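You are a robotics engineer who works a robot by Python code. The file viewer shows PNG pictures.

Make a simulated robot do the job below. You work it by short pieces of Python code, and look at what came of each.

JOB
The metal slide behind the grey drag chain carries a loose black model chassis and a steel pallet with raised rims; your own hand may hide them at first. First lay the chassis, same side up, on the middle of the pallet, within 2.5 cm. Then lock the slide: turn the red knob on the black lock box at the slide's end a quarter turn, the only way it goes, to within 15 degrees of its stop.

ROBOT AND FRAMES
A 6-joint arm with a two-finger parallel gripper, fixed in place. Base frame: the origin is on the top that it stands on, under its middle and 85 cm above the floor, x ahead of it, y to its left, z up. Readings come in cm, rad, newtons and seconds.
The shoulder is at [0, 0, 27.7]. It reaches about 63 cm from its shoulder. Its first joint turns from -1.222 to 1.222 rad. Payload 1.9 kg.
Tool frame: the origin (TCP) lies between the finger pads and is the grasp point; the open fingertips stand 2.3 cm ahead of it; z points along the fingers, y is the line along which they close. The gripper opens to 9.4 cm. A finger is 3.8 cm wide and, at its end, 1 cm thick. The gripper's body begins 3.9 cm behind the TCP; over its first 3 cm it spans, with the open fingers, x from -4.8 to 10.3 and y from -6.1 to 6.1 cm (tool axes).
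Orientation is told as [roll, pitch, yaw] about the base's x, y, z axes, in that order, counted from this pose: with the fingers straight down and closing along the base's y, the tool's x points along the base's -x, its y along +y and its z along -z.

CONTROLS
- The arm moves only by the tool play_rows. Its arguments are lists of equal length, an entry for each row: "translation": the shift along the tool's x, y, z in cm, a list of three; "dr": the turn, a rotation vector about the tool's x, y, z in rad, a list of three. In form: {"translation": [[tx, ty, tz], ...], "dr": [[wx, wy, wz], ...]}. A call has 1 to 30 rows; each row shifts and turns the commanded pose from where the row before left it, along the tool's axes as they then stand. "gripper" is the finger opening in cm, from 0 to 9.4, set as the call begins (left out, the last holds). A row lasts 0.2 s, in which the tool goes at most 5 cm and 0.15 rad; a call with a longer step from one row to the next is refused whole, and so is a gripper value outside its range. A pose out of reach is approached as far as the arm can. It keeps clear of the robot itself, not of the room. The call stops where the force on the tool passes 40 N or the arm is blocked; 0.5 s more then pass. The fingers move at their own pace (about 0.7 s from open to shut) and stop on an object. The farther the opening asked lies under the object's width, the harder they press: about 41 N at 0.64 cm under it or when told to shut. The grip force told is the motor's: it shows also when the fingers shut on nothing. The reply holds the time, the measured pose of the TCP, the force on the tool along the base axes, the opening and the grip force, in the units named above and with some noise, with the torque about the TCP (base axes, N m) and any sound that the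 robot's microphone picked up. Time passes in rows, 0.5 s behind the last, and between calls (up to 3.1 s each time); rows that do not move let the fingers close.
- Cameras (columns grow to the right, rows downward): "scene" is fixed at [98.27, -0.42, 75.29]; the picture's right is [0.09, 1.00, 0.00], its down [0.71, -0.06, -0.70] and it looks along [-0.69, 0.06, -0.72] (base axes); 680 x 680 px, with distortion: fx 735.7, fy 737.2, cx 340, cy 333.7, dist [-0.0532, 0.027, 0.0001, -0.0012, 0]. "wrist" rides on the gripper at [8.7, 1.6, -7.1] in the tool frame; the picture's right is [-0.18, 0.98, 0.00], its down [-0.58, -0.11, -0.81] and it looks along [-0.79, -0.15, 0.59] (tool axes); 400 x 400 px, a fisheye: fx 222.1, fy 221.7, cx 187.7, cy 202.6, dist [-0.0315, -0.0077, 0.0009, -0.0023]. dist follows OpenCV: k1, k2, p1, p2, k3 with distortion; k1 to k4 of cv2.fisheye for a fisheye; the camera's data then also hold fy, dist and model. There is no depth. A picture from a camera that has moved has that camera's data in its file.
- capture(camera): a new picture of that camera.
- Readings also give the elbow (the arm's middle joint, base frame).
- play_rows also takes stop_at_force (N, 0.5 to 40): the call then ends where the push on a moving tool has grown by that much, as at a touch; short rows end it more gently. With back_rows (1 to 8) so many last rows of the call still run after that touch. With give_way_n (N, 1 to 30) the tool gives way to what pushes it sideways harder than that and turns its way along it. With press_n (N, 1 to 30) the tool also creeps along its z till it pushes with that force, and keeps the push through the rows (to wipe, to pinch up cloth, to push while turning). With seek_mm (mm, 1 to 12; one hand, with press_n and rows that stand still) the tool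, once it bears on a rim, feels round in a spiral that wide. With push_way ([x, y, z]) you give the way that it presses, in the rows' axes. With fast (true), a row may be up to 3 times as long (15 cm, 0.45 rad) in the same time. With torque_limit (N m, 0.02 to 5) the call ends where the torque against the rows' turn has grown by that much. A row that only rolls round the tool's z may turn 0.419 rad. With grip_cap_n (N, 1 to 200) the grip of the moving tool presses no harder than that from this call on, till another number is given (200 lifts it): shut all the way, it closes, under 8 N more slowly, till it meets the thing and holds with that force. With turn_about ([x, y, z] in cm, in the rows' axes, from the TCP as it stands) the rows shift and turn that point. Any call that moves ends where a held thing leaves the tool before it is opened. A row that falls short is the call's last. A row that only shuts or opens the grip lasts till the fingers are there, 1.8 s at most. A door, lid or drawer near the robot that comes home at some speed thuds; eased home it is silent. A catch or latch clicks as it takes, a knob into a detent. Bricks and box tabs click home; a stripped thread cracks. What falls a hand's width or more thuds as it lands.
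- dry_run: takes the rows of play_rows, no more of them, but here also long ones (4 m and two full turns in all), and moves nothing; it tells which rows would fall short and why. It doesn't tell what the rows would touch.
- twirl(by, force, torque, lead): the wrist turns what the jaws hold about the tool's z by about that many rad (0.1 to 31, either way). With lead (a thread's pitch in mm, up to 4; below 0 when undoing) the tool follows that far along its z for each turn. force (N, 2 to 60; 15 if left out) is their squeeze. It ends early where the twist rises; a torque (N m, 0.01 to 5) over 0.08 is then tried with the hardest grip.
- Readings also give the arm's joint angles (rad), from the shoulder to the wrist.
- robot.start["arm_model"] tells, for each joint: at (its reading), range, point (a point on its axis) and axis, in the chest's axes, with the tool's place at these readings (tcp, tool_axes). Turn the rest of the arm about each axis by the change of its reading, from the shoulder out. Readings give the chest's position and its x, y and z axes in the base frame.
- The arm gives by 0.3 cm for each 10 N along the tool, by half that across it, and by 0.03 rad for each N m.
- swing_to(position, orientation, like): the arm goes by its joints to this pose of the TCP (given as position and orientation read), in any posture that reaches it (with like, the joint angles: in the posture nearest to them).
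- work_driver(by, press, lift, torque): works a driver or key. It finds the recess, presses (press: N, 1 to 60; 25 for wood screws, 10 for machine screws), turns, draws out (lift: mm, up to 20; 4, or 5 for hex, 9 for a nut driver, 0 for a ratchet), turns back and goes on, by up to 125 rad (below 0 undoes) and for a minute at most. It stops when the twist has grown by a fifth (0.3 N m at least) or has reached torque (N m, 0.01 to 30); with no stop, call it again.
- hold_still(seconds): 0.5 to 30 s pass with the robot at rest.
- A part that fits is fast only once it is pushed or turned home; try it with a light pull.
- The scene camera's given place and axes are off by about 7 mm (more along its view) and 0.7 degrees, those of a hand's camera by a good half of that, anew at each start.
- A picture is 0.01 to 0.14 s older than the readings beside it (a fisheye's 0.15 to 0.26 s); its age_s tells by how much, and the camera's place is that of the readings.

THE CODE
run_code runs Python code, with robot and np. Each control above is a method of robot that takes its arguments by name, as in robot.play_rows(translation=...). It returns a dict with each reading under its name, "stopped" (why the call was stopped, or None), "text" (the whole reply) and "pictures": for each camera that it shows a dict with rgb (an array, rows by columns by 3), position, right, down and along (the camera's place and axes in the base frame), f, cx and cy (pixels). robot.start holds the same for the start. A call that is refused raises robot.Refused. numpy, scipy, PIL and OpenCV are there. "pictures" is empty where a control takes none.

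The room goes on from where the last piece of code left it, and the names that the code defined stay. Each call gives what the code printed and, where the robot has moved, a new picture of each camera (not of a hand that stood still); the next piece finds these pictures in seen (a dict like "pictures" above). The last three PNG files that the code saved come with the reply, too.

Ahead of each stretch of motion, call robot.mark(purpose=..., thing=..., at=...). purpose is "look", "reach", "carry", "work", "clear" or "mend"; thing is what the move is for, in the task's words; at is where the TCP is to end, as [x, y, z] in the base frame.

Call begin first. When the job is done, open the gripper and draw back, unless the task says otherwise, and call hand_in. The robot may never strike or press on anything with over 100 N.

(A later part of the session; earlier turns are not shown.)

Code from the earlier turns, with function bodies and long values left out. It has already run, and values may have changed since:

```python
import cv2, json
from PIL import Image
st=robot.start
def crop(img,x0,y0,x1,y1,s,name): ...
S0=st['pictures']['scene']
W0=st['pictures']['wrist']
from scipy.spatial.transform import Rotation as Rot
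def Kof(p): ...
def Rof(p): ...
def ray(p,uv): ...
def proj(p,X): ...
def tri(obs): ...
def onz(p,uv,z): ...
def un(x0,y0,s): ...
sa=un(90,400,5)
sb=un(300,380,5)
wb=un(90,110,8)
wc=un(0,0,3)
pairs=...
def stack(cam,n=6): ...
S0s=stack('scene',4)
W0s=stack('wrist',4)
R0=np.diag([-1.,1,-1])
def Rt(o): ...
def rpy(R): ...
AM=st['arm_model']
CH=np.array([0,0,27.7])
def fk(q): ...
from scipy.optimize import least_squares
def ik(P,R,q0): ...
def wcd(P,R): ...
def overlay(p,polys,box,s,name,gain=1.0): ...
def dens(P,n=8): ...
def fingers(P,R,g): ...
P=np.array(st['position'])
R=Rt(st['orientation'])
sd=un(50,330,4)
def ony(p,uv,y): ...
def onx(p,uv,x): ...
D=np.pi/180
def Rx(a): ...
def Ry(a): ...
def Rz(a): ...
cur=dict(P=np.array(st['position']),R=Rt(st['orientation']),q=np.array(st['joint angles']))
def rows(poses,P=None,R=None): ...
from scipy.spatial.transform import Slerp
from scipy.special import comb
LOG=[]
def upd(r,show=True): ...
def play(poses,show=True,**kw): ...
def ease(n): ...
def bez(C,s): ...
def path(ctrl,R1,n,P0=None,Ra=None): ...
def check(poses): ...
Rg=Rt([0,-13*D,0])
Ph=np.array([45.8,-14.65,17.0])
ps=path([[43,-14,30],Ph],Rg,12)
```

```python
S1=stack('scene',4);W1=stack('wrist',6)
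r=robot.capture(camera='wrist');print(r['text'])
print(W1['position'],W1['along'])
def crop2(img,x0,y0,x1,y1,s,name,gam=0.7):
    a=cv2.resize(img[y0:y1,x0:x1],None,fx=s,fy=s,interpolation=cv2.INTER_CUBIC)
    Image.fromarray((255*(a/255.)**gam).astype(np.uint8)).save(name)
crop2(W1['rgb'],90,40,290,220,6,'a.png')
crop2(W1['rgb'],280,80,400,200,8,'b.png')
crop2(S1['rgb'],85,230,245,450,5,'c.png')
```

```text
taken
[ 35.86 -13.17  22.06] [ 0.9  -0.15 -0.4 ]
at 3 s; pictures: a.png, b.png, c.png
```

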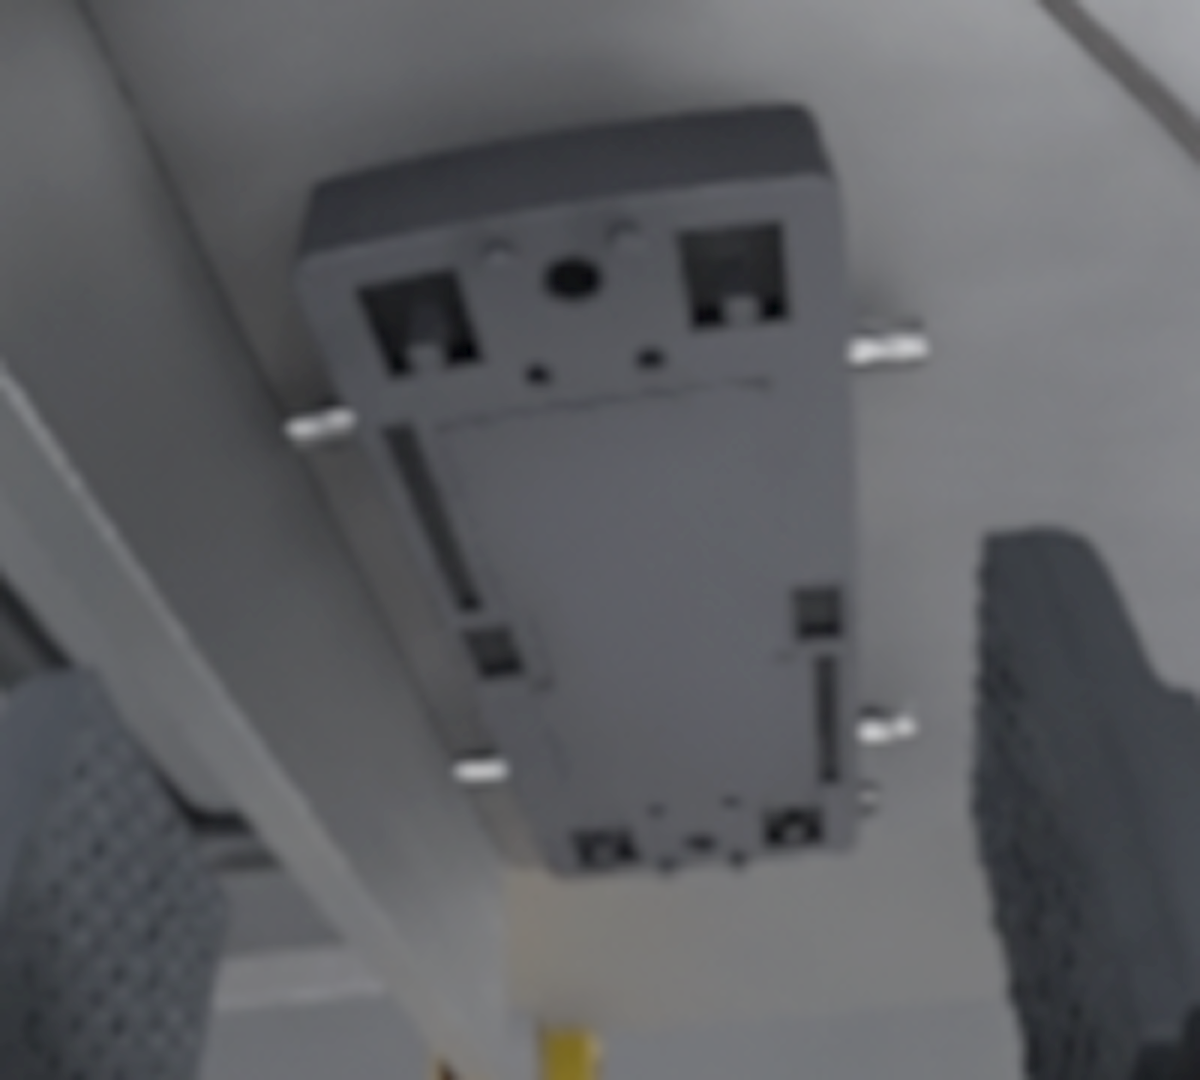

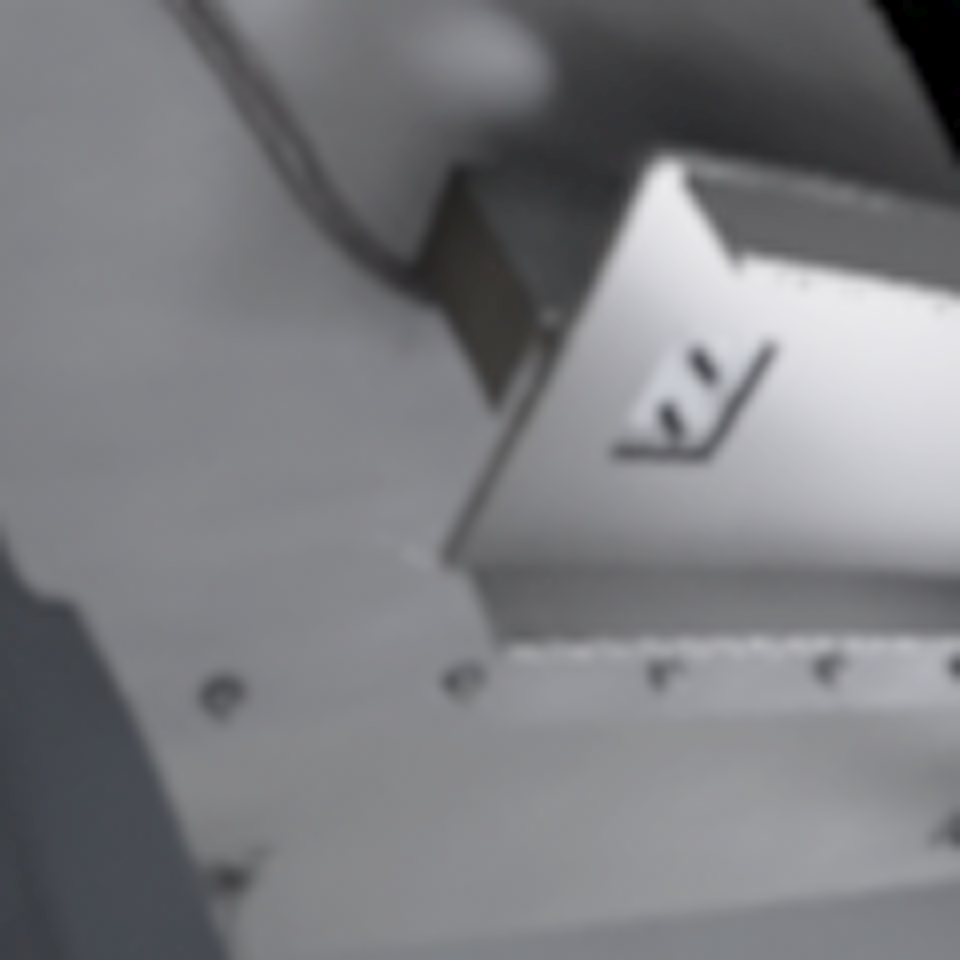

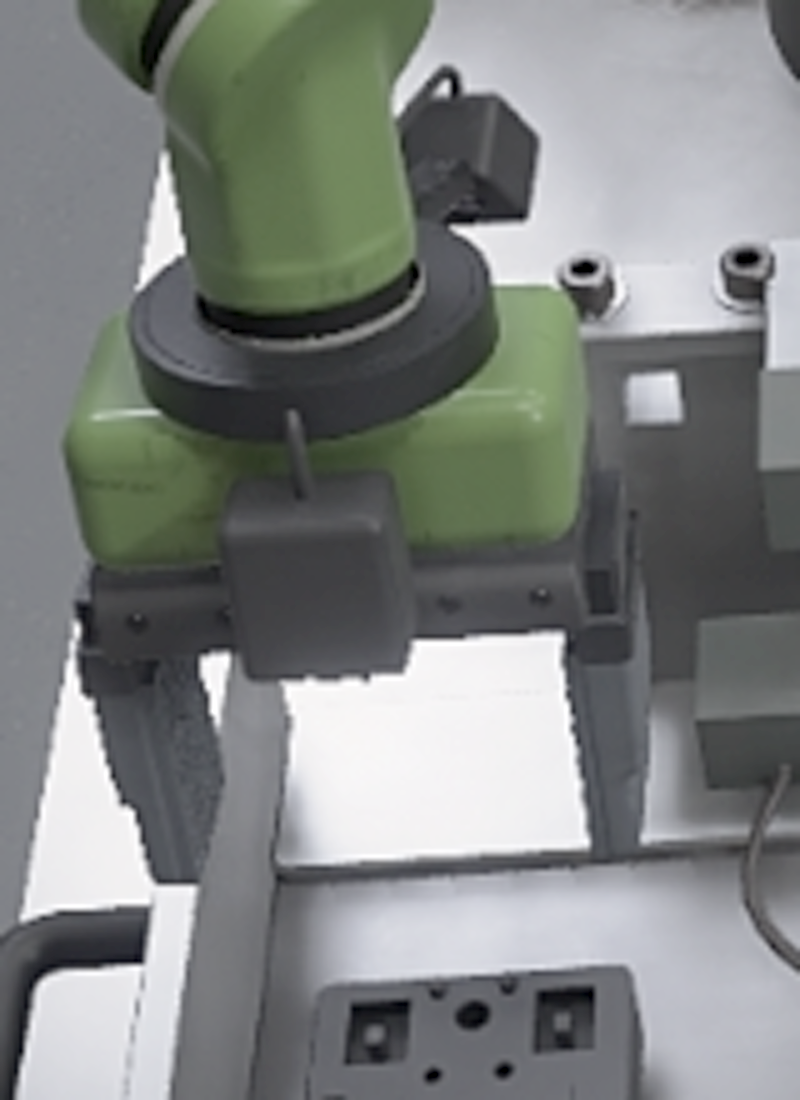

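```python
w1a=un(90,40,6);w1b=un(280,80,8);s1c=un(85,230,5);s0t=un(190,40,7);w0t=un(20,100,4)
V={'S':S0s,'W0':W0s,'W1':W1}
OBS={}
def add(n,**kw):
    OBS.setdefault(n,{}).update(kw)
for k,(a,b) in pairs.items():
    if k not in('knob ball','plate top corner','pal sqL','pal sqR') and not k.startswith('pin'): add(k,S=a,W0=b)
add('ch hole far(robot side)',W1=w1a(573,278));add('ch hole near',W1=w1a(700,843))
add('sq L',W1=w1a(493,652));add('sq R',W1=w1a(817,612))
add('h1',S=sa(407,225),W1=w1a(538,375));add('h2',S=sa(479,220),W1=w1a(650,358))
add('h3',S=sa(366,729),W1=w1a(656,810));add('h4',S=sa(445,724),W1=w1a(731,801))
add('pk1',S=sa(353,183),W1=w1a(421,325),W0=wb(349,319));add('pk2',S=sa(540,170),W1=w1a(735,277),W0=wb(499,291))
add('pk3',S=sa(295,794),W1=w1a(605,849),W0=wb(512,663));add('pk4',S=sa(508,778),W1=w1a(794,827),W0=wb(637,651))
add('nut3',W1=w1b(222,694));add('nut4',W1=w1b(463,680));add('nut5',W1=w1b(667,675))
add('pal c4',S=sb(128,533),W1=w1b(452,562));add('pal c1',S=sb(105,213),W1=w1b(655,155))
add('rim4',S=sb(150,490),W1=w1b(503,652));add('rim1',S=sb(121,173),W1=w1b(738,265))
GROUPS=[['ch hole far(robot side)','ch hole near','sq L','sq R','h1','h2','h3','h4','pk1','pk2','pk3','pk4'],['nut3','nut4','nut5'],['bolt1','bolt2','bolt3','bolt4'],['box screw1','box screw2','box screw3','box screw4'],['pal c1','pal c4'],['rim1','rim4']]
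# nominal camera-in-tool from start
P0=np.array(st['position']);Rs=Rt(st['orientation'])
ct=Rs.T@(W0['position']-P0);cR=Rs.T@Rof(W0)
def toolpose(W):
    R=Rof(W)@cR.T;return W['position']-R@ct,R
SCR_W=[w0t(159,662),w0t(309,672),w0t(852,655),w0t(1091,625)]
SCR_S={'W0':[s0t(268,341),s0t(398,336),s0t(709,321),s0t(838,315)],'W1':[s1c(137,622),None,s1c(450,603),s1c(541,596)]}
TIP_S=[('W0',[-1.75,-5.2,2.3],s0t(228,762)),('W0',[-1.75,5.2,2.3],s0t(930,724)),('W1',[-1.75,-4.51,2.3],s1c(176,883)),('W1',[-1.75,4.51,2.3],s1c(616,858))]
def adj(p,d):
    R=Rof(p);q=dict(p);q['position']=p['position']+R@d[:3];R2=R@Rot.from_rotvec(d[3:]).as_matrix()
    q['right'],q['down'],q['along']=R2.T;return q
def BA():
    global dS,dW,PT,CV
    names=[n for n in OBS if len(OBS[n])>1];wv=[v for v in V if v!='S']
    x0=np.r_[np.zeros(12),[2.0,-4.6,2.1,3.9],np.zeros(6*len(wv)),np.concatenate([tri([(V[v],uv) for v,uv in OBS[n].items()])[0] for n in names])]
    o=16+6*len(wv)
    def cams(x):
        C={'S':adj(V['S'],x[:6])}
        for i,v in enumerate(wv): C[v]=adj(V[v],x[6:12]+x[16+6*i:22+6*i])
        return C
    TP={v:toolpose(V[v]) for v in wv}
    per={v:([i for i,n in enumerate(names) if v in OBS[n]],np.array([OBS[n][v] for n in names if v in OBS[n]])) for v in V}
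    def f(x):
        C=cams(x);X=x[o:].reshape(-1,3);res=[x[:6]/[.4,.4,.7,.008,.008,.008],x[6:12]/[.25,.25,.4,.005,.005,.005],x[16:o]/np.tile([.04,.04,.04,.002,.002,.002],len(wv))]
        for v in V:
            if len(per[v][0]): res.append((proj(C[v],X[per[v][0]])-per[v][1]).ravel()/.4)
        sx,sz,a,b=x[12:16];ys=[-b,-a,a,b]
        P,R=TP['W0'];res.append((proj(adj(V['W0'],x[6:12]),np.array([[sx,y,sz] for y in ys])@R.T+P)-SCR_W).ravel()/.7)
        for v,l in SCR_S.items():
            P,R=TP[v]
            for y,uv in zip(ys,l):
                if uv is not None: res.append((proj(C['S'],R@[-sx,y,sz]+P)[0]-uv)/.6)
        for v,t,uv in TIP_S:
            P,R=TP[v];res.append((proj(C['S'],R@t+P)[0]-uv)/[.8,1.5])
        for g in GROUPS:
            z=np.array([X[names.index(n),2] for n in g if n in names]);res.append((z-z.mean())/.02)
        return np.concatenate(res)
    s=least_squares(f,x0,loss='soft_l1');x=s.x
    dS=x[:6];dW=x[6:12];CV=cams(x);PT=dict(zip(names,x[o:].reshape(-1,3)))
    sd_=np.sqrt(np.diag(np.linalg.inv(s.jac.T@s.jac)))
    print('rms',np.sqrt(np.mean(s.fun**2)),'dS',dS[:3],dS[3:]/D,'dW',dW[:3],dW[3:]/D,'screws',x[12:16])
    for i,n in enumerate(names): print(n,PT[n],sd_[o+3*i:o+3*i+3],{v:np.linalg.norm(proj(CV[v],PT[n])[0]-uv).round(1).item() for v,uv in OBS[n].items()})
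BA()
```

```text
rms 8.86876972041504 dS [-0.26 -0.81  0.35] [-0.28 -0.06 -0.17] dW [ 0.4  -0.06  0.03] [-0.24 -0.02 -0.46] screws [ 2.62 -4.86  2.17  3.94]
ch hole far(robot side) [ 46.3  -14.44   7.63] [0.07 0.06 0.13] {'S': 0.3, 'W0': 0.3, 'W1': 0.2}
ch hole near [ 61.9  -14.46   7.62] [0.08 0.07 0.13] {'S': 0.2, 'W0': 0.5, 'W1': 0.2}
sq L [ 54.11 -17.32   7.63] [0.08 0.06 0.13] {'S': 0.1, 'W0': 0.2, 'W1': 0.1}
sq R [ 54.11 -11.61   7.62] [0.07 0.06 0.13] {'S': 0.2, 'W0': 0.0, 'W1': 0.2}
box screw1 [45.74 28.59  7.25] [0.14 0.1  0.17] {'S': 0.1, 'W0': 0.1}
box screw2 [46.31 35.23  7.25] [0.15 0.12 0.17] {'S': 0.1, 'W0': 0.3}
box screw3 [52.64 28.72  7.25] [0.13 0.11 0.17] {'S': 0.1, 'W0': 0.2}
box screw4 [51.53 35.33  7.25] [0.14 0.13 0.17] {'S': 0.1, 'W0': 0.3}
bolt1 [ 30.53 -11.52  15.33] [0.09 0.07 0.13] {'S': 0.0, 'W0': 0.0}
bolt2 [30.47 -7.67 15.32] [0.09 0.07 0.13] {'S': 0.2, 'W0': 0.2}
bolt3 [30.33 19.58 15.33] [0.14 0.09 0.13] {'S': 0.5, 'W0': 0.4}
bolt4 [30.26 23.53 15.32] [0.14 0.1  0.13] {'S': 0.5, 'W0': 0.4}
nut3 [63.87 -4.6   5.56] [0.09 0.1  0.16] {'S': 0.6, 'W0': 0.5, 'W1': 34.8}
nut4 [63.84  1.41  5.56] [0.09 0.08 0.16] {'S': 0.3, 'W0': 0.2, 'W1': 29.1}
nut5 [63.84  7.3   5.57] [0.09 0.08 0.16] {'S': 0.2, 'W0': 0.3, 'W1': 24.4}
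h1 [ 47.93 -15.24   7.63] [0.07 0.06 0.13] {'S': 0.3, 'W1': 0.2}
h2 [ 47.92 -13.66   7.63] [0.07 0.05 0.13] {'S': 0.0, 'W1': 0.0}
h3 [ 60.29 -15.25   7.62] [0.08 0.07 0.13] {'S': 0.1, 'W1': 0.2}
h4 [ 60.3  -13.65   7.62] [0.08 0.07 0.13] {'S': 0.1, 'W1': 0.3}
pk1 [ 46.66 -16.56   7.63] [0.07 0.06 0.13] {'S': 0.1, 'W1': 0.2, 'W0': 0.3}
pk2 [ 46.65 -12.36   7.63] [0.07 0.05 0.13] {'S': 0.1, 'W1': 0.1, 'W0': 0.3}
pk3 [ 61.62 -16.56   7.63] [0.08 0.07 0.13] {'S': 0.1, 'W1': 0.4, 'W0': 0.2}
pk4 [ 61.61 -12.34   7.63] [0.08 0.07 0.13] {'S': 0.2, 'W1': 0.2, 'W0': 0.2}
pal c4 [55.38  1.58  8.65] [0.08 0.07 0.13] {'S': 0.3, 'W1': 0.5}
pal c1 [47.    1.61  8.65] [0.08 0.07 0.13] {'S': 0.3, 'W1': 0.5}
rim4 [55.4   2.01 10.23] [0.08 0.07 0.13] {'S': 0.2, 'W1': 0.4}
rim1 [47.14  1.99 10.24] [0.08 0.06 0.13] {'S': 0.4, 'W1': 0.3}
at 3 s; pictures: none, as the robot has not moved
```

```python
del OBS['nut3']['W1']
add('nut4',W1=w1b(222,694));add('nut5',W1=w1b(463,680))
BA()
zt=PT['h1'][2];S=CV['S'];W=CV['W1']
for n,uv in dict(c1=sa(290,160),c2=sa(609,140),c3=sa(584,820),c4=sa(217,845)).items(): print(n,onz(S,uv,zt))
for uv in [w1a(300,290),w1a(843,230),w1a(560,200),w1a(855,560),w1a(440,630),w1a(700,862)]: print('W top edge',onz(W,uv,zt))
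xe=onz(W,w1a(560,200),zt)[0];print('bottom',onx(W,w1a(560,125),xe), onz(S,sa(400,858),zt), onx(S,sa(415,908),onz(S,sa(400,858),zt)[0]))
for n,a,b in [('L1',sa(252,297),w1a(320,420)),('R1',sa(634,270),w1a(888,343)),('L2',sa(205,720),w1a(481,767)),('R2',sa(620,688),w1a(887,724))]: print(n,tri([(S,a),(W,b)]))
def line_from(c1,a1,b1,c2,a2,b2,axis,vals):
    N=[];d=[]
    for c,a,b in ((c1,a1,b1),(c2,a2,b2)):
        o,u=ray(c,a);_,v=ray(c,b);n=np.cross(u,v);n/=np.linalg.norm(n);N.append(n);d.append(n@o)
    return [np.linalg.solve(np.array(N+[np.eye(3)[axis]]),d+[v]) for v in vals]
print('plate foot',line_from(S,sa(247,60),sa(133,1040),W,w1a(78,5),w1a(450,755),0,[42,46,55]))
print('plate top',line_from(S,sd(335,47),sd(194,1045),W,w1a(5,370),w1a(400,950),0,[42,46,55]))
for z in(5.1,5.3,5.5): print(onz(S,sa(247,60),z),onz(W,w1a(78,5),z),onz(W,w1a(275,390),z))
for z in(11.5,12): print(onz(S,sd(335,47),z),onz(S,sd(194,1045),z),onz(W,w1a(5,370),z),onz(W,w1a(400,950),z))
```

```text
rms 0.4584049323982012 dS [-0.39 -0.47  0.37] [-0.03  0.04 -0.13] dW [ 0.39 -0.08  0.  ] [-0.3   0.07 -0.4 ] screws [ 2.65 -4.87  2.16  3.94]
ch hole far(robot side) [ 46.27 -14.43   7.65] [0.07 0.06 0.13] {'S': 0.2, 'W0': 0.2, 'W1': 0.1}
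ch hole near [ 61.89 -14.43   7.65] [0.08 0.07 0.13] {'S': 0.1, 'W0': 0.4, 'W1': 0.0}
sq L [ 54.09 -17.29   7.65] [0.08 0.07 0.13] {'S': 0.1, 'W0': 0.2, 'W1': 0.0}
sq R [ 54.09 -11.59   7.65] [0.07 0.06 0.13] {'S': 0.1, 'W0': 0.1, 'W1': 0.1}
box screw1 [45.79 28.57  7.34] [0.14 0.1  0.17] {'S': 0.1, 'W0': 0.1}
box screw2 [46.36 35.2   7.34] [0.15 0.12 0.17] {'S': 0.1, 'W0': 0.3}
box screw3 [52.7  28.67  7.34] [0.13 0.11 0.17] {'S': 0.1, 'W0': 0.3}
box screw4 [51.6  35.27  7.34] [0.14 0.13 0.17] {'S': 0.1, 'W0': 0.4}
bolt1 [ 30.51 -11.48  15.38] [0.09 0.07 0.13] {'S': 0.0, 'W0': 0.0}
bolt2 [30.45 -7.64 15.37] [0.09 0.07 0.13] {'S': 0.2, 'W0': 0.2}
bolt3 [30.36 19.6  15.38] [0.14 0.09 0.13] {'S': 0.7, 'W0': 0.5}
bolt4 [30.28 23.55 15.37] [0.13 0.1  0.13] {'S': 0.4, 'W0': 0.3}
nut3 [63.93 -4.65  5.71] [0.09 0.08 0.15] {'S': 0.1, 'W0': 0.3}
nut4 [63.91  1.35  5.71] [0.09 0.08 0.15] {'S': 0.1, 'W0': 0.2, 'W1': 0.3}
nut5 [63.9   7.23  5.71] [0.09 0.08 0.15] {'S': 0.1, 'W0': 0.2, 'W1': 0.3}
h1 [ 47.9  -15.22   7.65] [0.07 0.06 0.13] {'S': 0.2, 'W1': 0.1}
h2 [ 47.89 -13.64   7.65] [0.07 0.06 0.13] {'S': 0.0, 'W1': 0.0}
h3 [ 60.28 -15.22   7.65] [0.08 0.07 0.13] {'S': 0.1, 'W1': 0.2}
h4 [ 60.29 -13.63   7.65] [0.08 0.07 0.13] {'S': 0.2, 'W1': 0.4}
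pk1 [ 46.63 -16.54   7.65] [0.07 0.06 0.13] {'S': 0.0, 'W1': 0.1, 'W0': 0.3}
pk2 [ 46.61 -12.35   7.65] [0.07 0.06 0.13] {'S': 0.1, 'W1': 0.1, 'W0': 0.2}
pk3 [ 61.61 -16.53   7.66] [0.08 0.07 0.13] {'S': 0.1, 'W1': 0.3, 'W0': 0.1}
pk4 [ 61.6  -12.32   7.65] [0.08 0.07 0.13] {'S': 0.0, 'W1': 0.1, 'W0': 0.3}
pal c4 [55.37  1.58  8.66] [0.08 0.08 0.13] {'S': 0.3, 'W1': 1.0}
pal c1 [46.97  1.63  8.66] [0.08 0.06 0.13] {'S': 0.2, 'W1': 0.2}
rim4 [55.39  2.02 10.24] [0.08 0.06 0.13] {'S': 0.0, 'W1': 0.1}
rim1 [47.1   2.01 10.25] [0.08 0.06 0.13] {'S': 0.2, 'W1': 0.1}
c1 [ 45.86 -18.03   7.65]
c2 [ 45.9  -10.79   7.65]
c3 [ 62.63 -10.77   7.65]
c4 [ 62.58 -17.97   7.65]
W top edge [ 45.59 -17.9    7.65]
W top edge [ 46.   -10.9    7.65]
W top edge [ 44.98 -14.34   7.65]
W top edge [ 52.77 -10.91   7.65]
W top edge [ 53.26 -18.03   7.65]
W top edge [ 62.79 -14.52   7.65]
bottom [ 44.98 -14.31   5.61] [ 63.14 -14.35   7.65] [ 63.14 -14.41   5.48]
L1 (array([ 48.84, -18.8 ,   6.64]), [0.0, 0.0])
R1 (array([ 48.86, -10.22,   6.71]), [0.04, 0.04])
L2 (array([ 59.26, -18.77,   6.65]), [0.02, 0.02])
R2 (array([ 59.26, -10.21,   6.73]), [0.06, 0.06])
plate foot [array([ 42.  , -19.91,   5.4 ]), array([ 46.  , -19.87,   5.46]), array([ 55.  , -19.78,   5.59])]
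plate top [array([ 42.  , -20.11,  11.08]), array([ 46.  , -20.06,  11.21]), array([ 55.  , -19.96,  11.49])]
[ 40.8  -19.99   5.1 ] [ 41.29 -20.04   5.1 ] [ 49.25 -19.89   5.1 ]
[ 40.96 -19.94   5.3 ] [ 41.23 -19.95   5.3 ] [ 49.09 -19.81   5.3 ]
[ 41.13 -19.88   5.5 ] [ 41.17 -19.87   5.5 ] [ 48.93 -19.73   5.5 ]
[ 35.17 -19.99  11.5 ] [ 66.51 -19.94  11.5 ] [ 42.93 -19.84  11.5 ] [ 57.77 -19.98  11.5 ]
[ 35.66 -19.84  12.  ] [ 66.76 -19.79  12.  ] [ 42.59 -19.51  12.  ] [ 56.73 -19.64  12.  ]
at 3 s; pictures: none, as the robot has not moved
```

```python
print(toolpose(W1)[0],rpy(toolpose(W1)[1]))
Pg=np.array([45.88,-14.30,8.70])
ps=path([[45.85,-14.28,15.5],[45.88,-14.30,13],Pg],Rg,10);check(ps)
robot.mark(purpose='reach',thing='black model chassis',at=Pg.tolist())
r=play(ps,stop_at_force=7)
```

```text
[ 45.88 -14.73  17.1 ] [-0.   -0.22  0.01]
max step 1.36 0.0 max wc 44.85
every row is in reach
clock: 7.0
position: [45.89, -14.21, 8.62]
orientation: [-0.003, -0.223, 0.003]
wrist_force: [0.3, -0.2, 0.2]
moment: [0.01, -0.01, -0.01]
finger_gap: 8.03
grasp_force: 0.0
joint angles: [0.325, 1.304, 0.0, 0.75, -0.185, 1.025, -0.651]
elbow: [24.24, -7.88, 32.06]
joints allow a turn about the tool's z of: [3.665, -2.269]
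chest position: [0.06, 0.1, 27.71]
chest axes: [[1.0, 0.0, 0.0], [0.0, 1.0, 0.0], [0.0, 0.0, 1.0]]
at 7 s; pictures: scene, wrist
```

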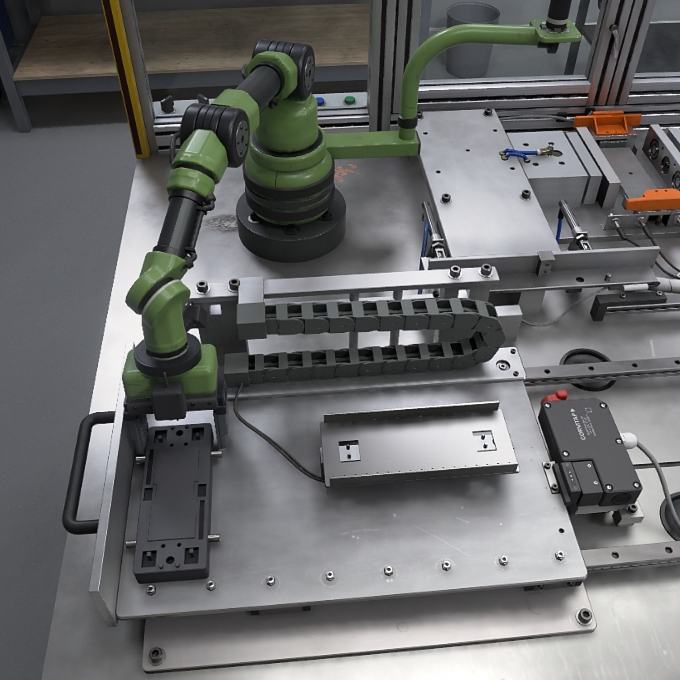

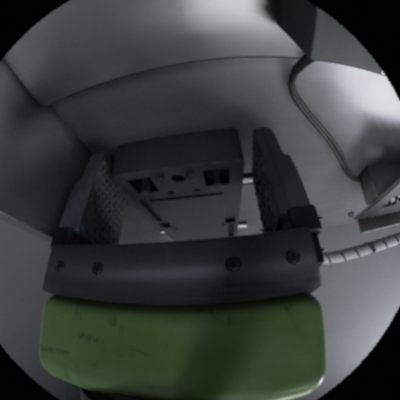

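```python
S2=stack('scene',4);W2=stack('wrist',8)
P2,R2=toolpose(W2);print(P2,rpy(R2))
def chassis(o,R,L=18.1,w=7.15,h=2.2):
    out=[]
    for z in(0,h): out.append(dens([[-L/2,-w/2,z],[L/2,-w/2,z],[L/2,w/2,z],[-L/2,w/2,z],[-L/2,-w/2,z]],14)@R.T+o)
    return out
Oc=np.array([54.08,-14.44,5.45])
overlay(adj(W2,dW),chassis(Oc,np.eye(3))+fingers(P2,R2,8.03),(60,100,320,260),5,'a.png',2.0)
crop2(W2['rgb'],80,110,280,250,6,'b.png',0.55)
overlay(adj(S2,dS),fingers(P2,R2,8.03),(110,370,250,480),8,'c.png',1.5)
```

```text
[ 45.85 -14.24   8.67] [-0.   -0.22  0.  ]
at 7 s; pictures: a.png, b.png, c.png
```

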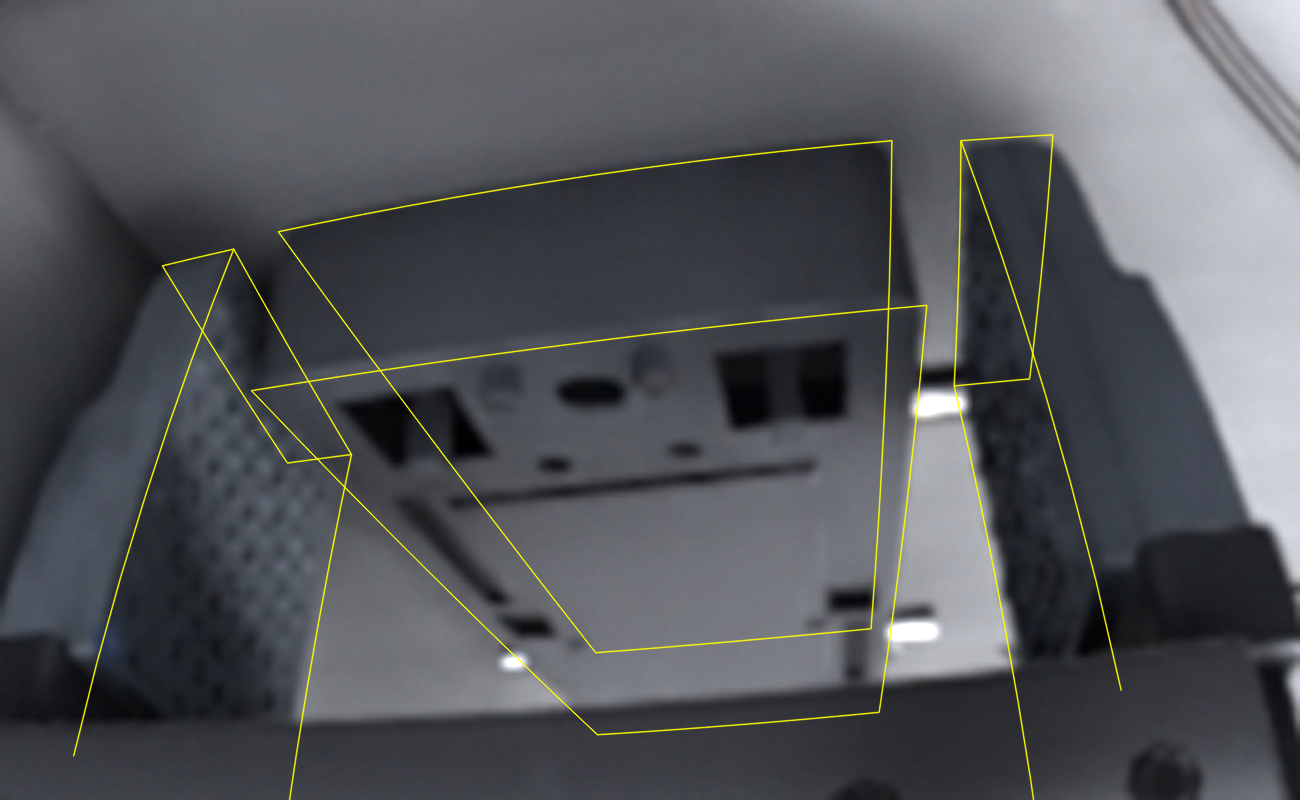

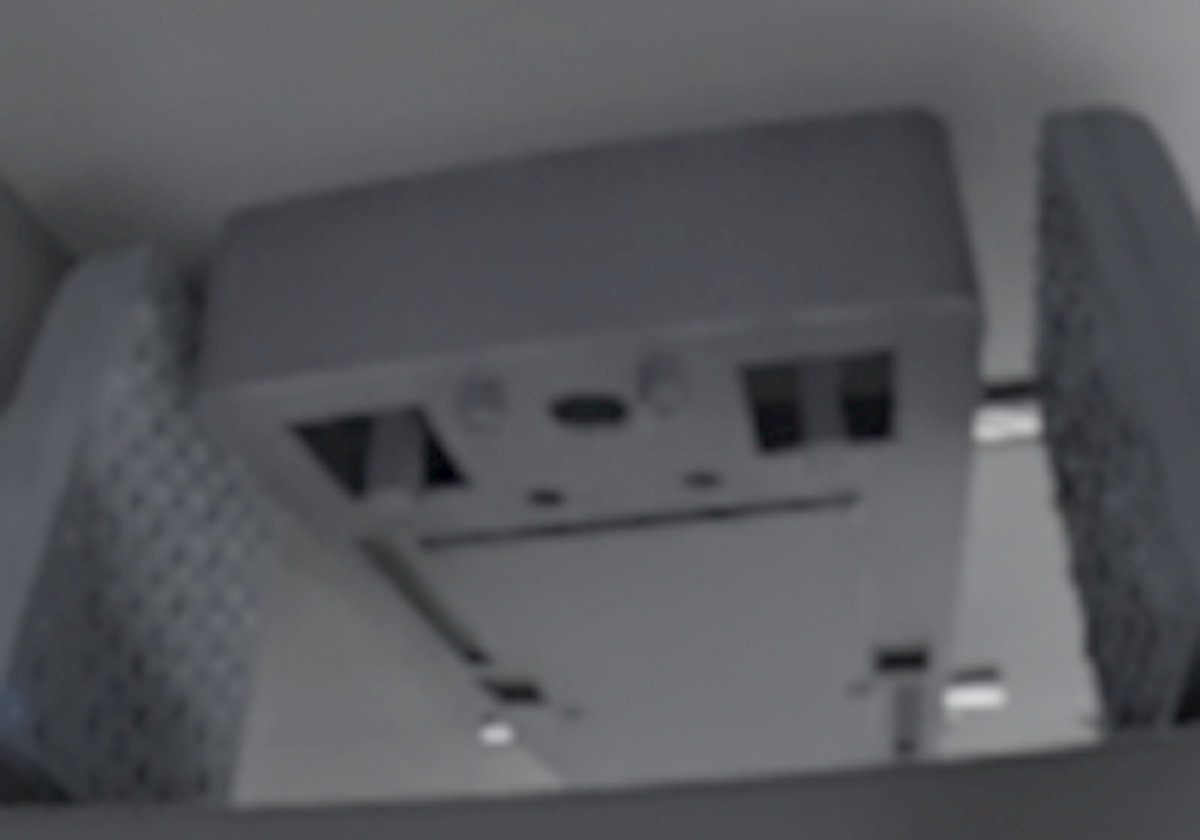

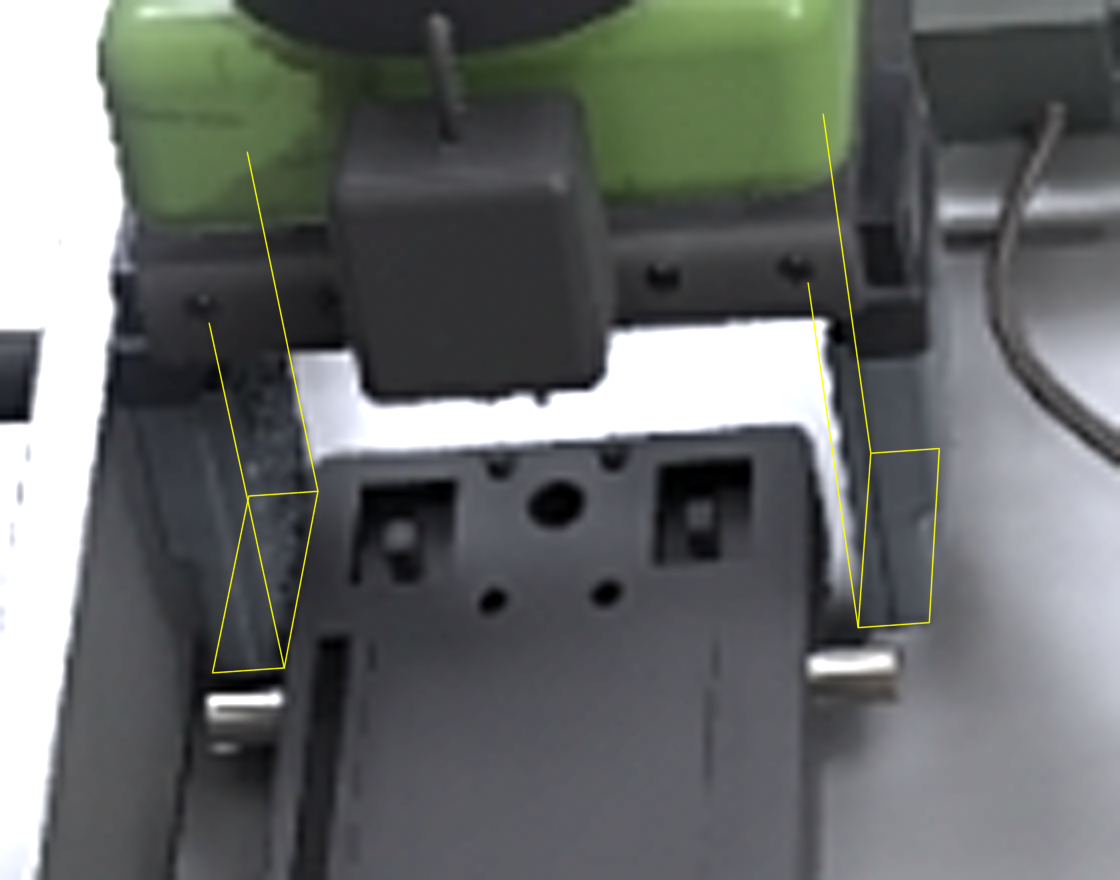

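```python
r=play([(cur['P'],cur['R'])],gripper=0.0)
Pl=Pg+[0,0.5,3.0]
robot.mark(purpose='carry',thing='black model chassis',at=Pl.tolist())
r=play(path([Pg+[0,0,1.5],Pl],Rg,5))
```

```text
clock: 7.9
position: [45.91, -14.23, 8.61]
orientation: [-0.002, -0.226, 0.004]
wrist_force: [-1.3, 0.2, 0.2]
mean force: [0.09, -0.24, 0.31]
moment: [0.01, 0.12, 0.02]
finger_gap: 7.17
grasp_force: 40.9
joint angles: [0.325, 1.302, 0.0, 0.754, -0.18, 1.018, -0.651]
elbow: [24.35, -8.11, 32.61]
joints allow a turn about the tool's z of: [3.665, -2.269]
chest position: [0.06, 0.1, 27.71]
chest axes: [[1.0, 0.0, 0.0], [0.0, 1.0, 0.0], [0.0, 0.0, 1.0]]
clock: 9.4
position: [45.97, -13.8, 11.78]
orientation: [-0.003, -0.226, 0.004]
wrist_force: [-0.3, -0.3, -0.7]
moment: [-0.03, 0.16, 0.0]
finger_gap: 7.17
grasp_force: 41.0
joint angles: [0.314, 1.213, 0.0, 0.801, -0.202, 1.07, -0.651]
elbow: [24.13, -7.7, 34.29]
joints allow a turn about the tool's z of: [3.665, -2.269]
chest position: [0.06, 0.1, 27.71]
chest axes: [[1.0, 0.0, 0.0], [0.0, 1.0, 0.0], [0.0, 0.0, 1.0]]
at 9 s; pictures: scene, wrist
```

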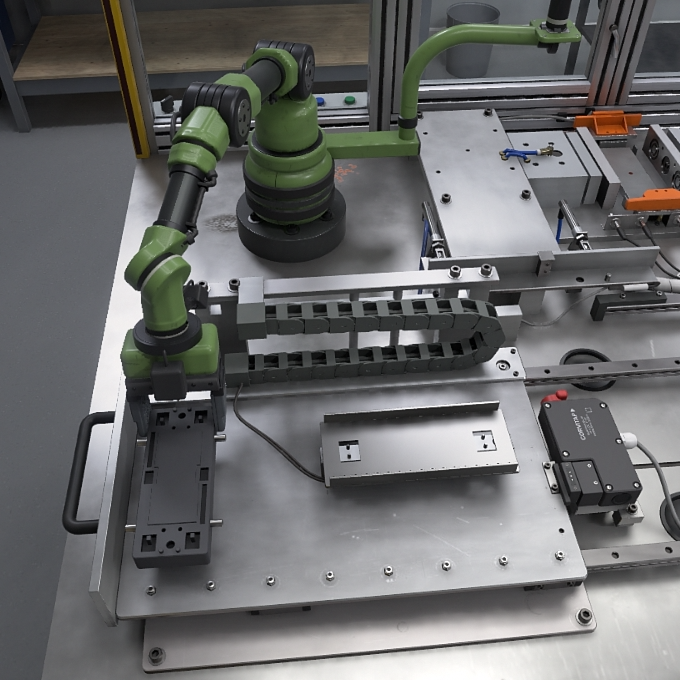

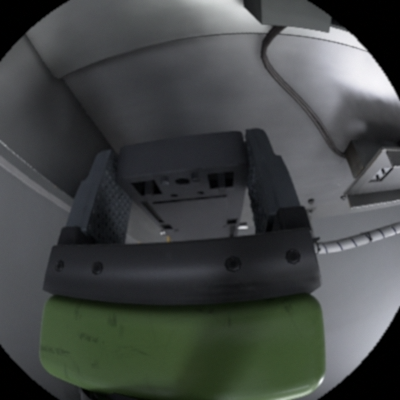

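```python
S3=stack('scene',3);W3=stack('wrist',6);P3,R3=toolpose(W3);print(P3,rpy(R3))
# chassis in tool frame
cRt=R2.T@np.eye(3); cOt=R2.T@(Oc-P2); cOt[1]=0
cRt=Rt([0,rpy(R2)[1],0]).T
print(cOt)
def chpose(P,R): return P+R@cOt,R@cRt
overlay(adj(W3,dW),chassis(*chpose(P3,R3)),(60,100,320,260),5,'a.png',2.0)
overlay(adj(S3,dS),chassis(*chpose(P3,R3)),(110,380,250,580),6,'b.png',1.5)
S=CV['S']
for n,uv in dict(p1=sb(104,212),p2=sb(1007,147),p3=sb(1097,456),p4=sb(128,533)).items(): print(n,onz(S,uv,8.66))
for n,uv in dict(r1=sb(121,173),r2=sb(997,104),r3=sb(1088,416),r4=sb(150,490)).items(): print(n,onz(S,uv,10.25))
def place(ph,s=0.5,yc=12.0,dz=0,yaw=90,xr=46.97):
    Rc=Rz((yaw-90)*D)@Ry(-ph*D)@Rz(90*D)
    O=np.array([xr,yc,10.25+dz])-Rc@np.array([0,3.585+s,0.85])
    R=Rc@cRt.T;return O-R@cOt,R
for ph in(14,15,16):
    for dz in (0.25,3): print(ph,dz,place(ph,dz=dz)[0],wcd(*place(ph,dz=dz)))
```

```text
[ 45.85 -13.64  11.65] [-0.   -0.23  0.01]
[-7.31  0.    4.97]
p1 [46.92  1.63  8.66]
p2 [46.89 22.5   8.66]
p3 [55.34 22.44  8.66]
p4 [55.39  1.55  8.66]
r1 [47.09  2.02 10.25]
r2 [46.87 22.01 10.25]
r3 [55.35 21.95 10.25]
r4 [55.4   2.02 10.25]
14 0.25 [50.36  3.77 13.79] 46.458639181548975
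14 3 [50.36  3.77 16.54] 46.65156967922453
15 0.25 [50.3   3.77 13.85] 46.125303827217685
15 3 [50.3   3.77 16.6 ] 46.318880339529464
16 0.25 [50.24  3.77 13.91] 45.79200078399061
16 3 [50.24  3.77 16.66] 45.985884996517036
at 9 s; pictures: a.png, b.png
```

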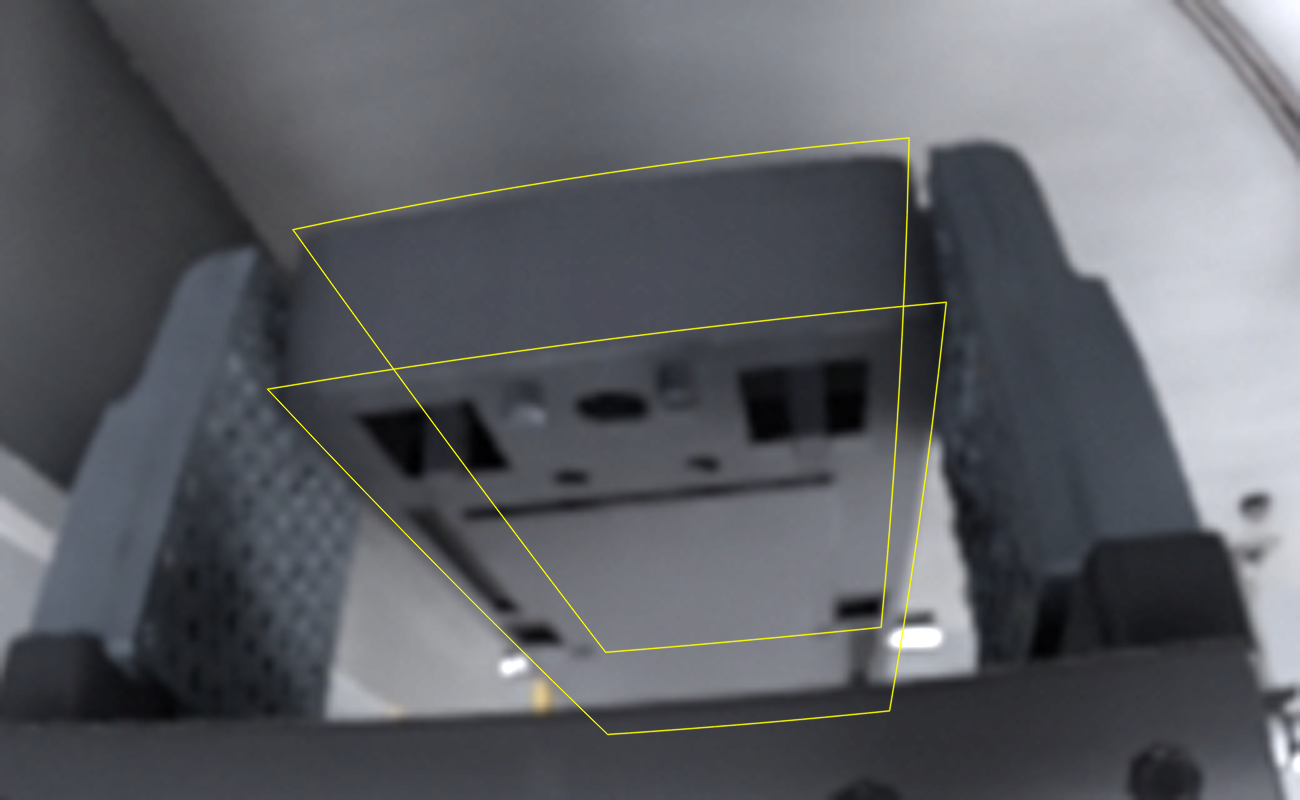

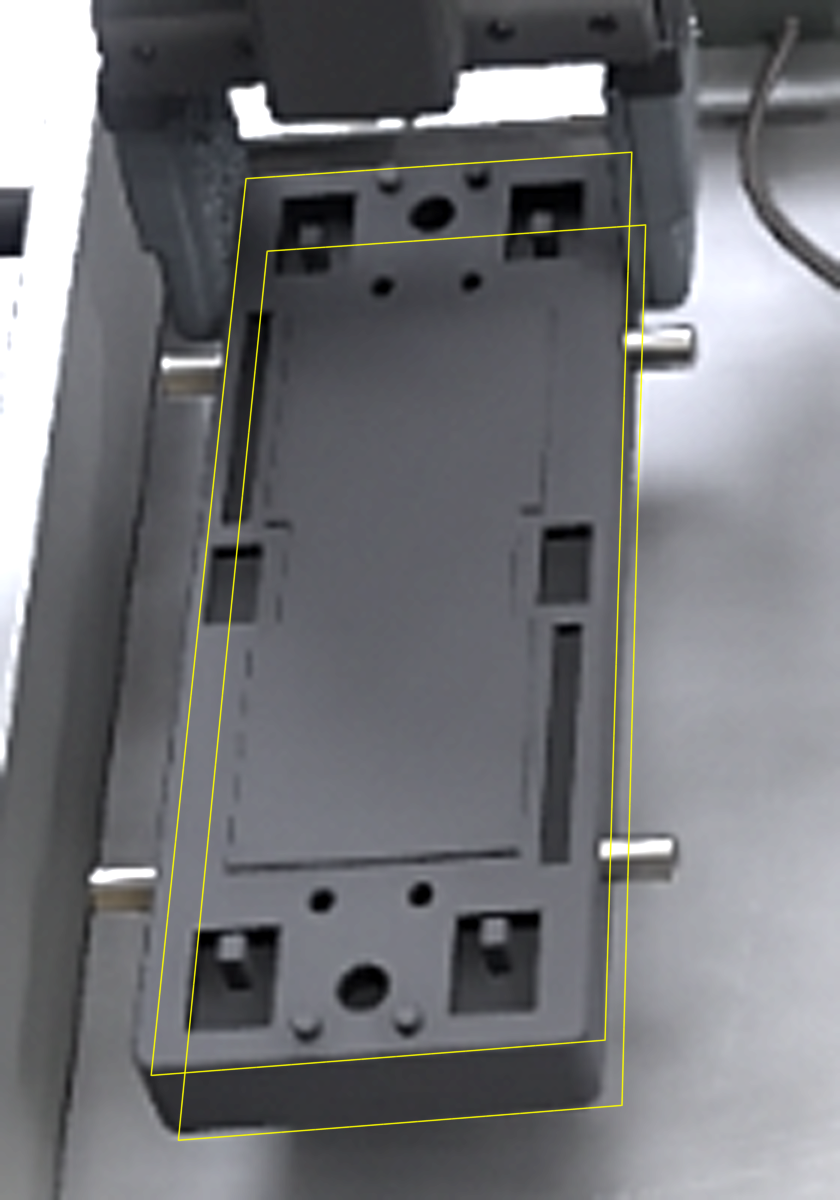

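```python
BOX={'chain':([34.8,-7.4,5.5],[39.2,25,17.3]),'chainlow':([35,-9.6,5.5],[39,-6,8.5]),'bracket':([28,-14,0],[32,25.5,15.6]),'arm':([28,-7.3,14],[36,-3.8,17.3]),
'endplate':([35,-21.1,4],[67,-19.9,11.7]),'pallet':([46.9,1.5,5.4],[55.4,22.5,10.25]),'slide':([35,-19.9,0],[67,27.5,5.8]),'lock':([45.3,28,0],[58.5,36,7.4])}
def grid(a,b,n=(4,5,3)):
    return np.array(np.meshgrid(*[np.linspace(a[i],b[i],n[i]) for i in range(3)])).reshape(3,-1).T
def handpts(g):
    cam=grid([-1.5,-1.5,-2.8],[1.5,1.5,0.2],(3,3,3))@cR.T+ct
    return dict(cam=np.vstack([cam,np.linspace([2.5,0,-9],ct+[0,0,-1.5],5)]),body=np.vstack([grid([-2.8,-max(5.1,g/2+1.4),-10],[2.8,max(5.1,g/2+1.4),-3.9]),grid([-4.8,-1.6,-8.5],[-2.5,1.6,-3.9])]),
      fing=np.vstack([grid([-1.9,s*g/2,-3.9],[1.9,s*(g/2+1.3),0],(4,2,4)) for s in(-1,1)]+[grid([-1.9,s*g/2,0],[1.9,s*(g/2+1.0),2.3],(5,2,3)) for s in(-1,1)]))
def bd(X,b):
    lo,hi=map(np.array,b);q=np.maximum(lo-X,X-hi);return (np.linalg.norm(np.maximum(q,0),axis=1)+np.minimum(q.max(1),0)).min()
def clear(poses,g,held=False,lim=3.5):
    H=handpts(g)
    if held: H['ch']=np.vstack([grid([-9.05,-3.6,0],[9.05,3.6,2.2],(8,4,2)),grid([-5.2,-4.95,.85],[5.2,4.95,1.45],(2,2,2))])@cRt.T+cOt
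    for h,X in H.items():
        for n,b in BOX.items():
            d=np.array([bd(X@R.T+P,b) for P,R in poses])
            if d.min()<lim: print(h,n,d.min().round(2),'at row',d.argmin())
from scipy.interpolate import CubicSpline
Pe,Re=place(17,dz=2.4)
key=np.array([[*cur['P'],0,0],[46.4,-13.2,15.2,5,1.5],[48.2,-10.5,17.6,30,7],[49.7,-4.5,17.8,64,14],[*Pe,90,17]])
cs=CubicSpline([0,.17,.42,.68,1],key,bc_type='natural')
ps=[]
for s in ease(20):
    k=cs(s);ps.append((k[:3],Ry(-k[4]*D)@Rz(k[3]*D)@Rg))
ps[-1]=(Pe,Re)
check(ps);clear(ps,7.2,True);print(np.array([wcd(*p) for p in ps]))
```

```text
max step 1.88 0.181 max wc 45.6
every row is in reach
cam chain 3.01 at row 0
cam bracket 1.0 at row 0
cam arm 2.85 at row 0
body chain 2.8 at row 0
body endplate 3.48 at row 0
fing endplate 1.22 at row 0
fing pallet 2.0 at row 19
fing slide 3.39 at row 0
ch endplate 1.18 at row 0
ch pallet 1.73 at row 19
ch slide 2.84 at row 0
[44.33 44.33 44.35 44.39 44.47 44.61 44.78 44.96 45.1  45.16 45.18 45.19 45.21 45.24 45.29 45.36 45.44 45.52 45.58 45.6 ]
at 9 s; pictures: scene, wrist
```

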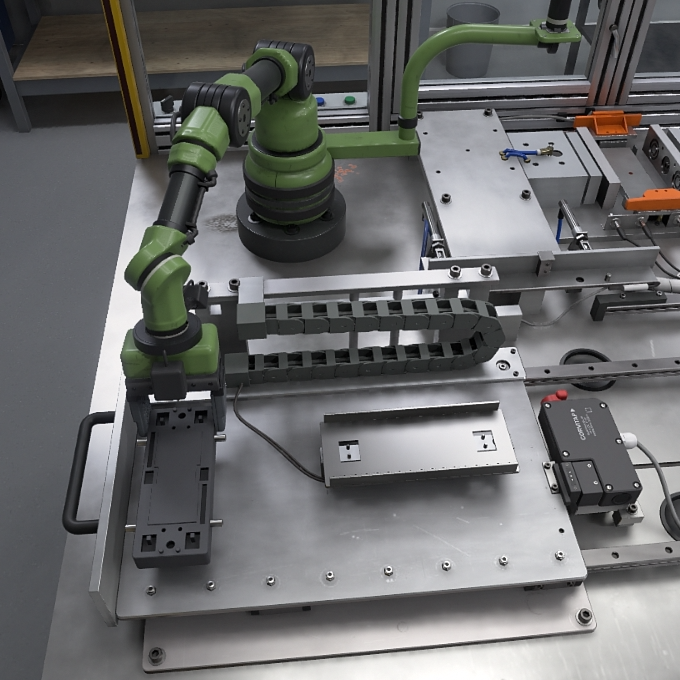

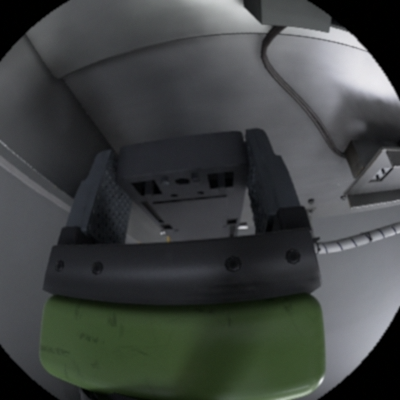

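```python
def trap(n,a=.25):
    t=(np.arange(n)+.5)/n;v=np.minimum(1,np.minimum(t,1-t)/a);return np.cumsum(v)/v.sum()
ps=[]
for s in trap(23):
    k=cs(s);ps.append((k[:3],Ry(-k[4]*D)@Rz(k[3]*D)@Rg))
ps[-1]=(Pe,Re)
check(ps)
robot.mark(purpose='carry',thing='black model chassis',at=Pe.tolist())
r=play(ps)
S4=stack('scene',4);W4=stack('wrist',6);P4,R4=toolpose(W4);print(Pe,rpy(Re),P4,rpy(R4))
crop2(S4['rgb'],290,330,540,500,5,'a.png')
crop2(W4['rgb'],70,70,310,250,5,'b.png')
```

```text
max step 1.53 0.141 max wc 45.6
every row is in reach
clock: 14.4
position: [50.15, 3.75, 16.03]
orientation: [-0.306, -0.214, 1.636]
wrist_force: [0.6, 0.2, -1.1]
moment: [-0.15, 0.02, -0.03]
finger_gap: 7.16
grasp_force: 41.1
joint angles: [0.0, 1.243, 0.0, 0.548, -0.093, 1.255, -2.042]
elbow: [25.3, 0.04, 33.83]
joints allow a turn about the tool's z of: [5.061, -0.873]
chest position: [0.06, 0.1, 27.71]
chest axes: [[1.0, 0.0, 0.0], [0.0, 1.0, 0.0], [0.0, 0.0, 1.0]]
[50.18  3.77 16.12] [-0.3  -0.21  1.64] [50.21  3.7  16.07] [-0.3  -0.21  1.63]
at 14 s; pictures: scene, wrist, a.png, b.png
```

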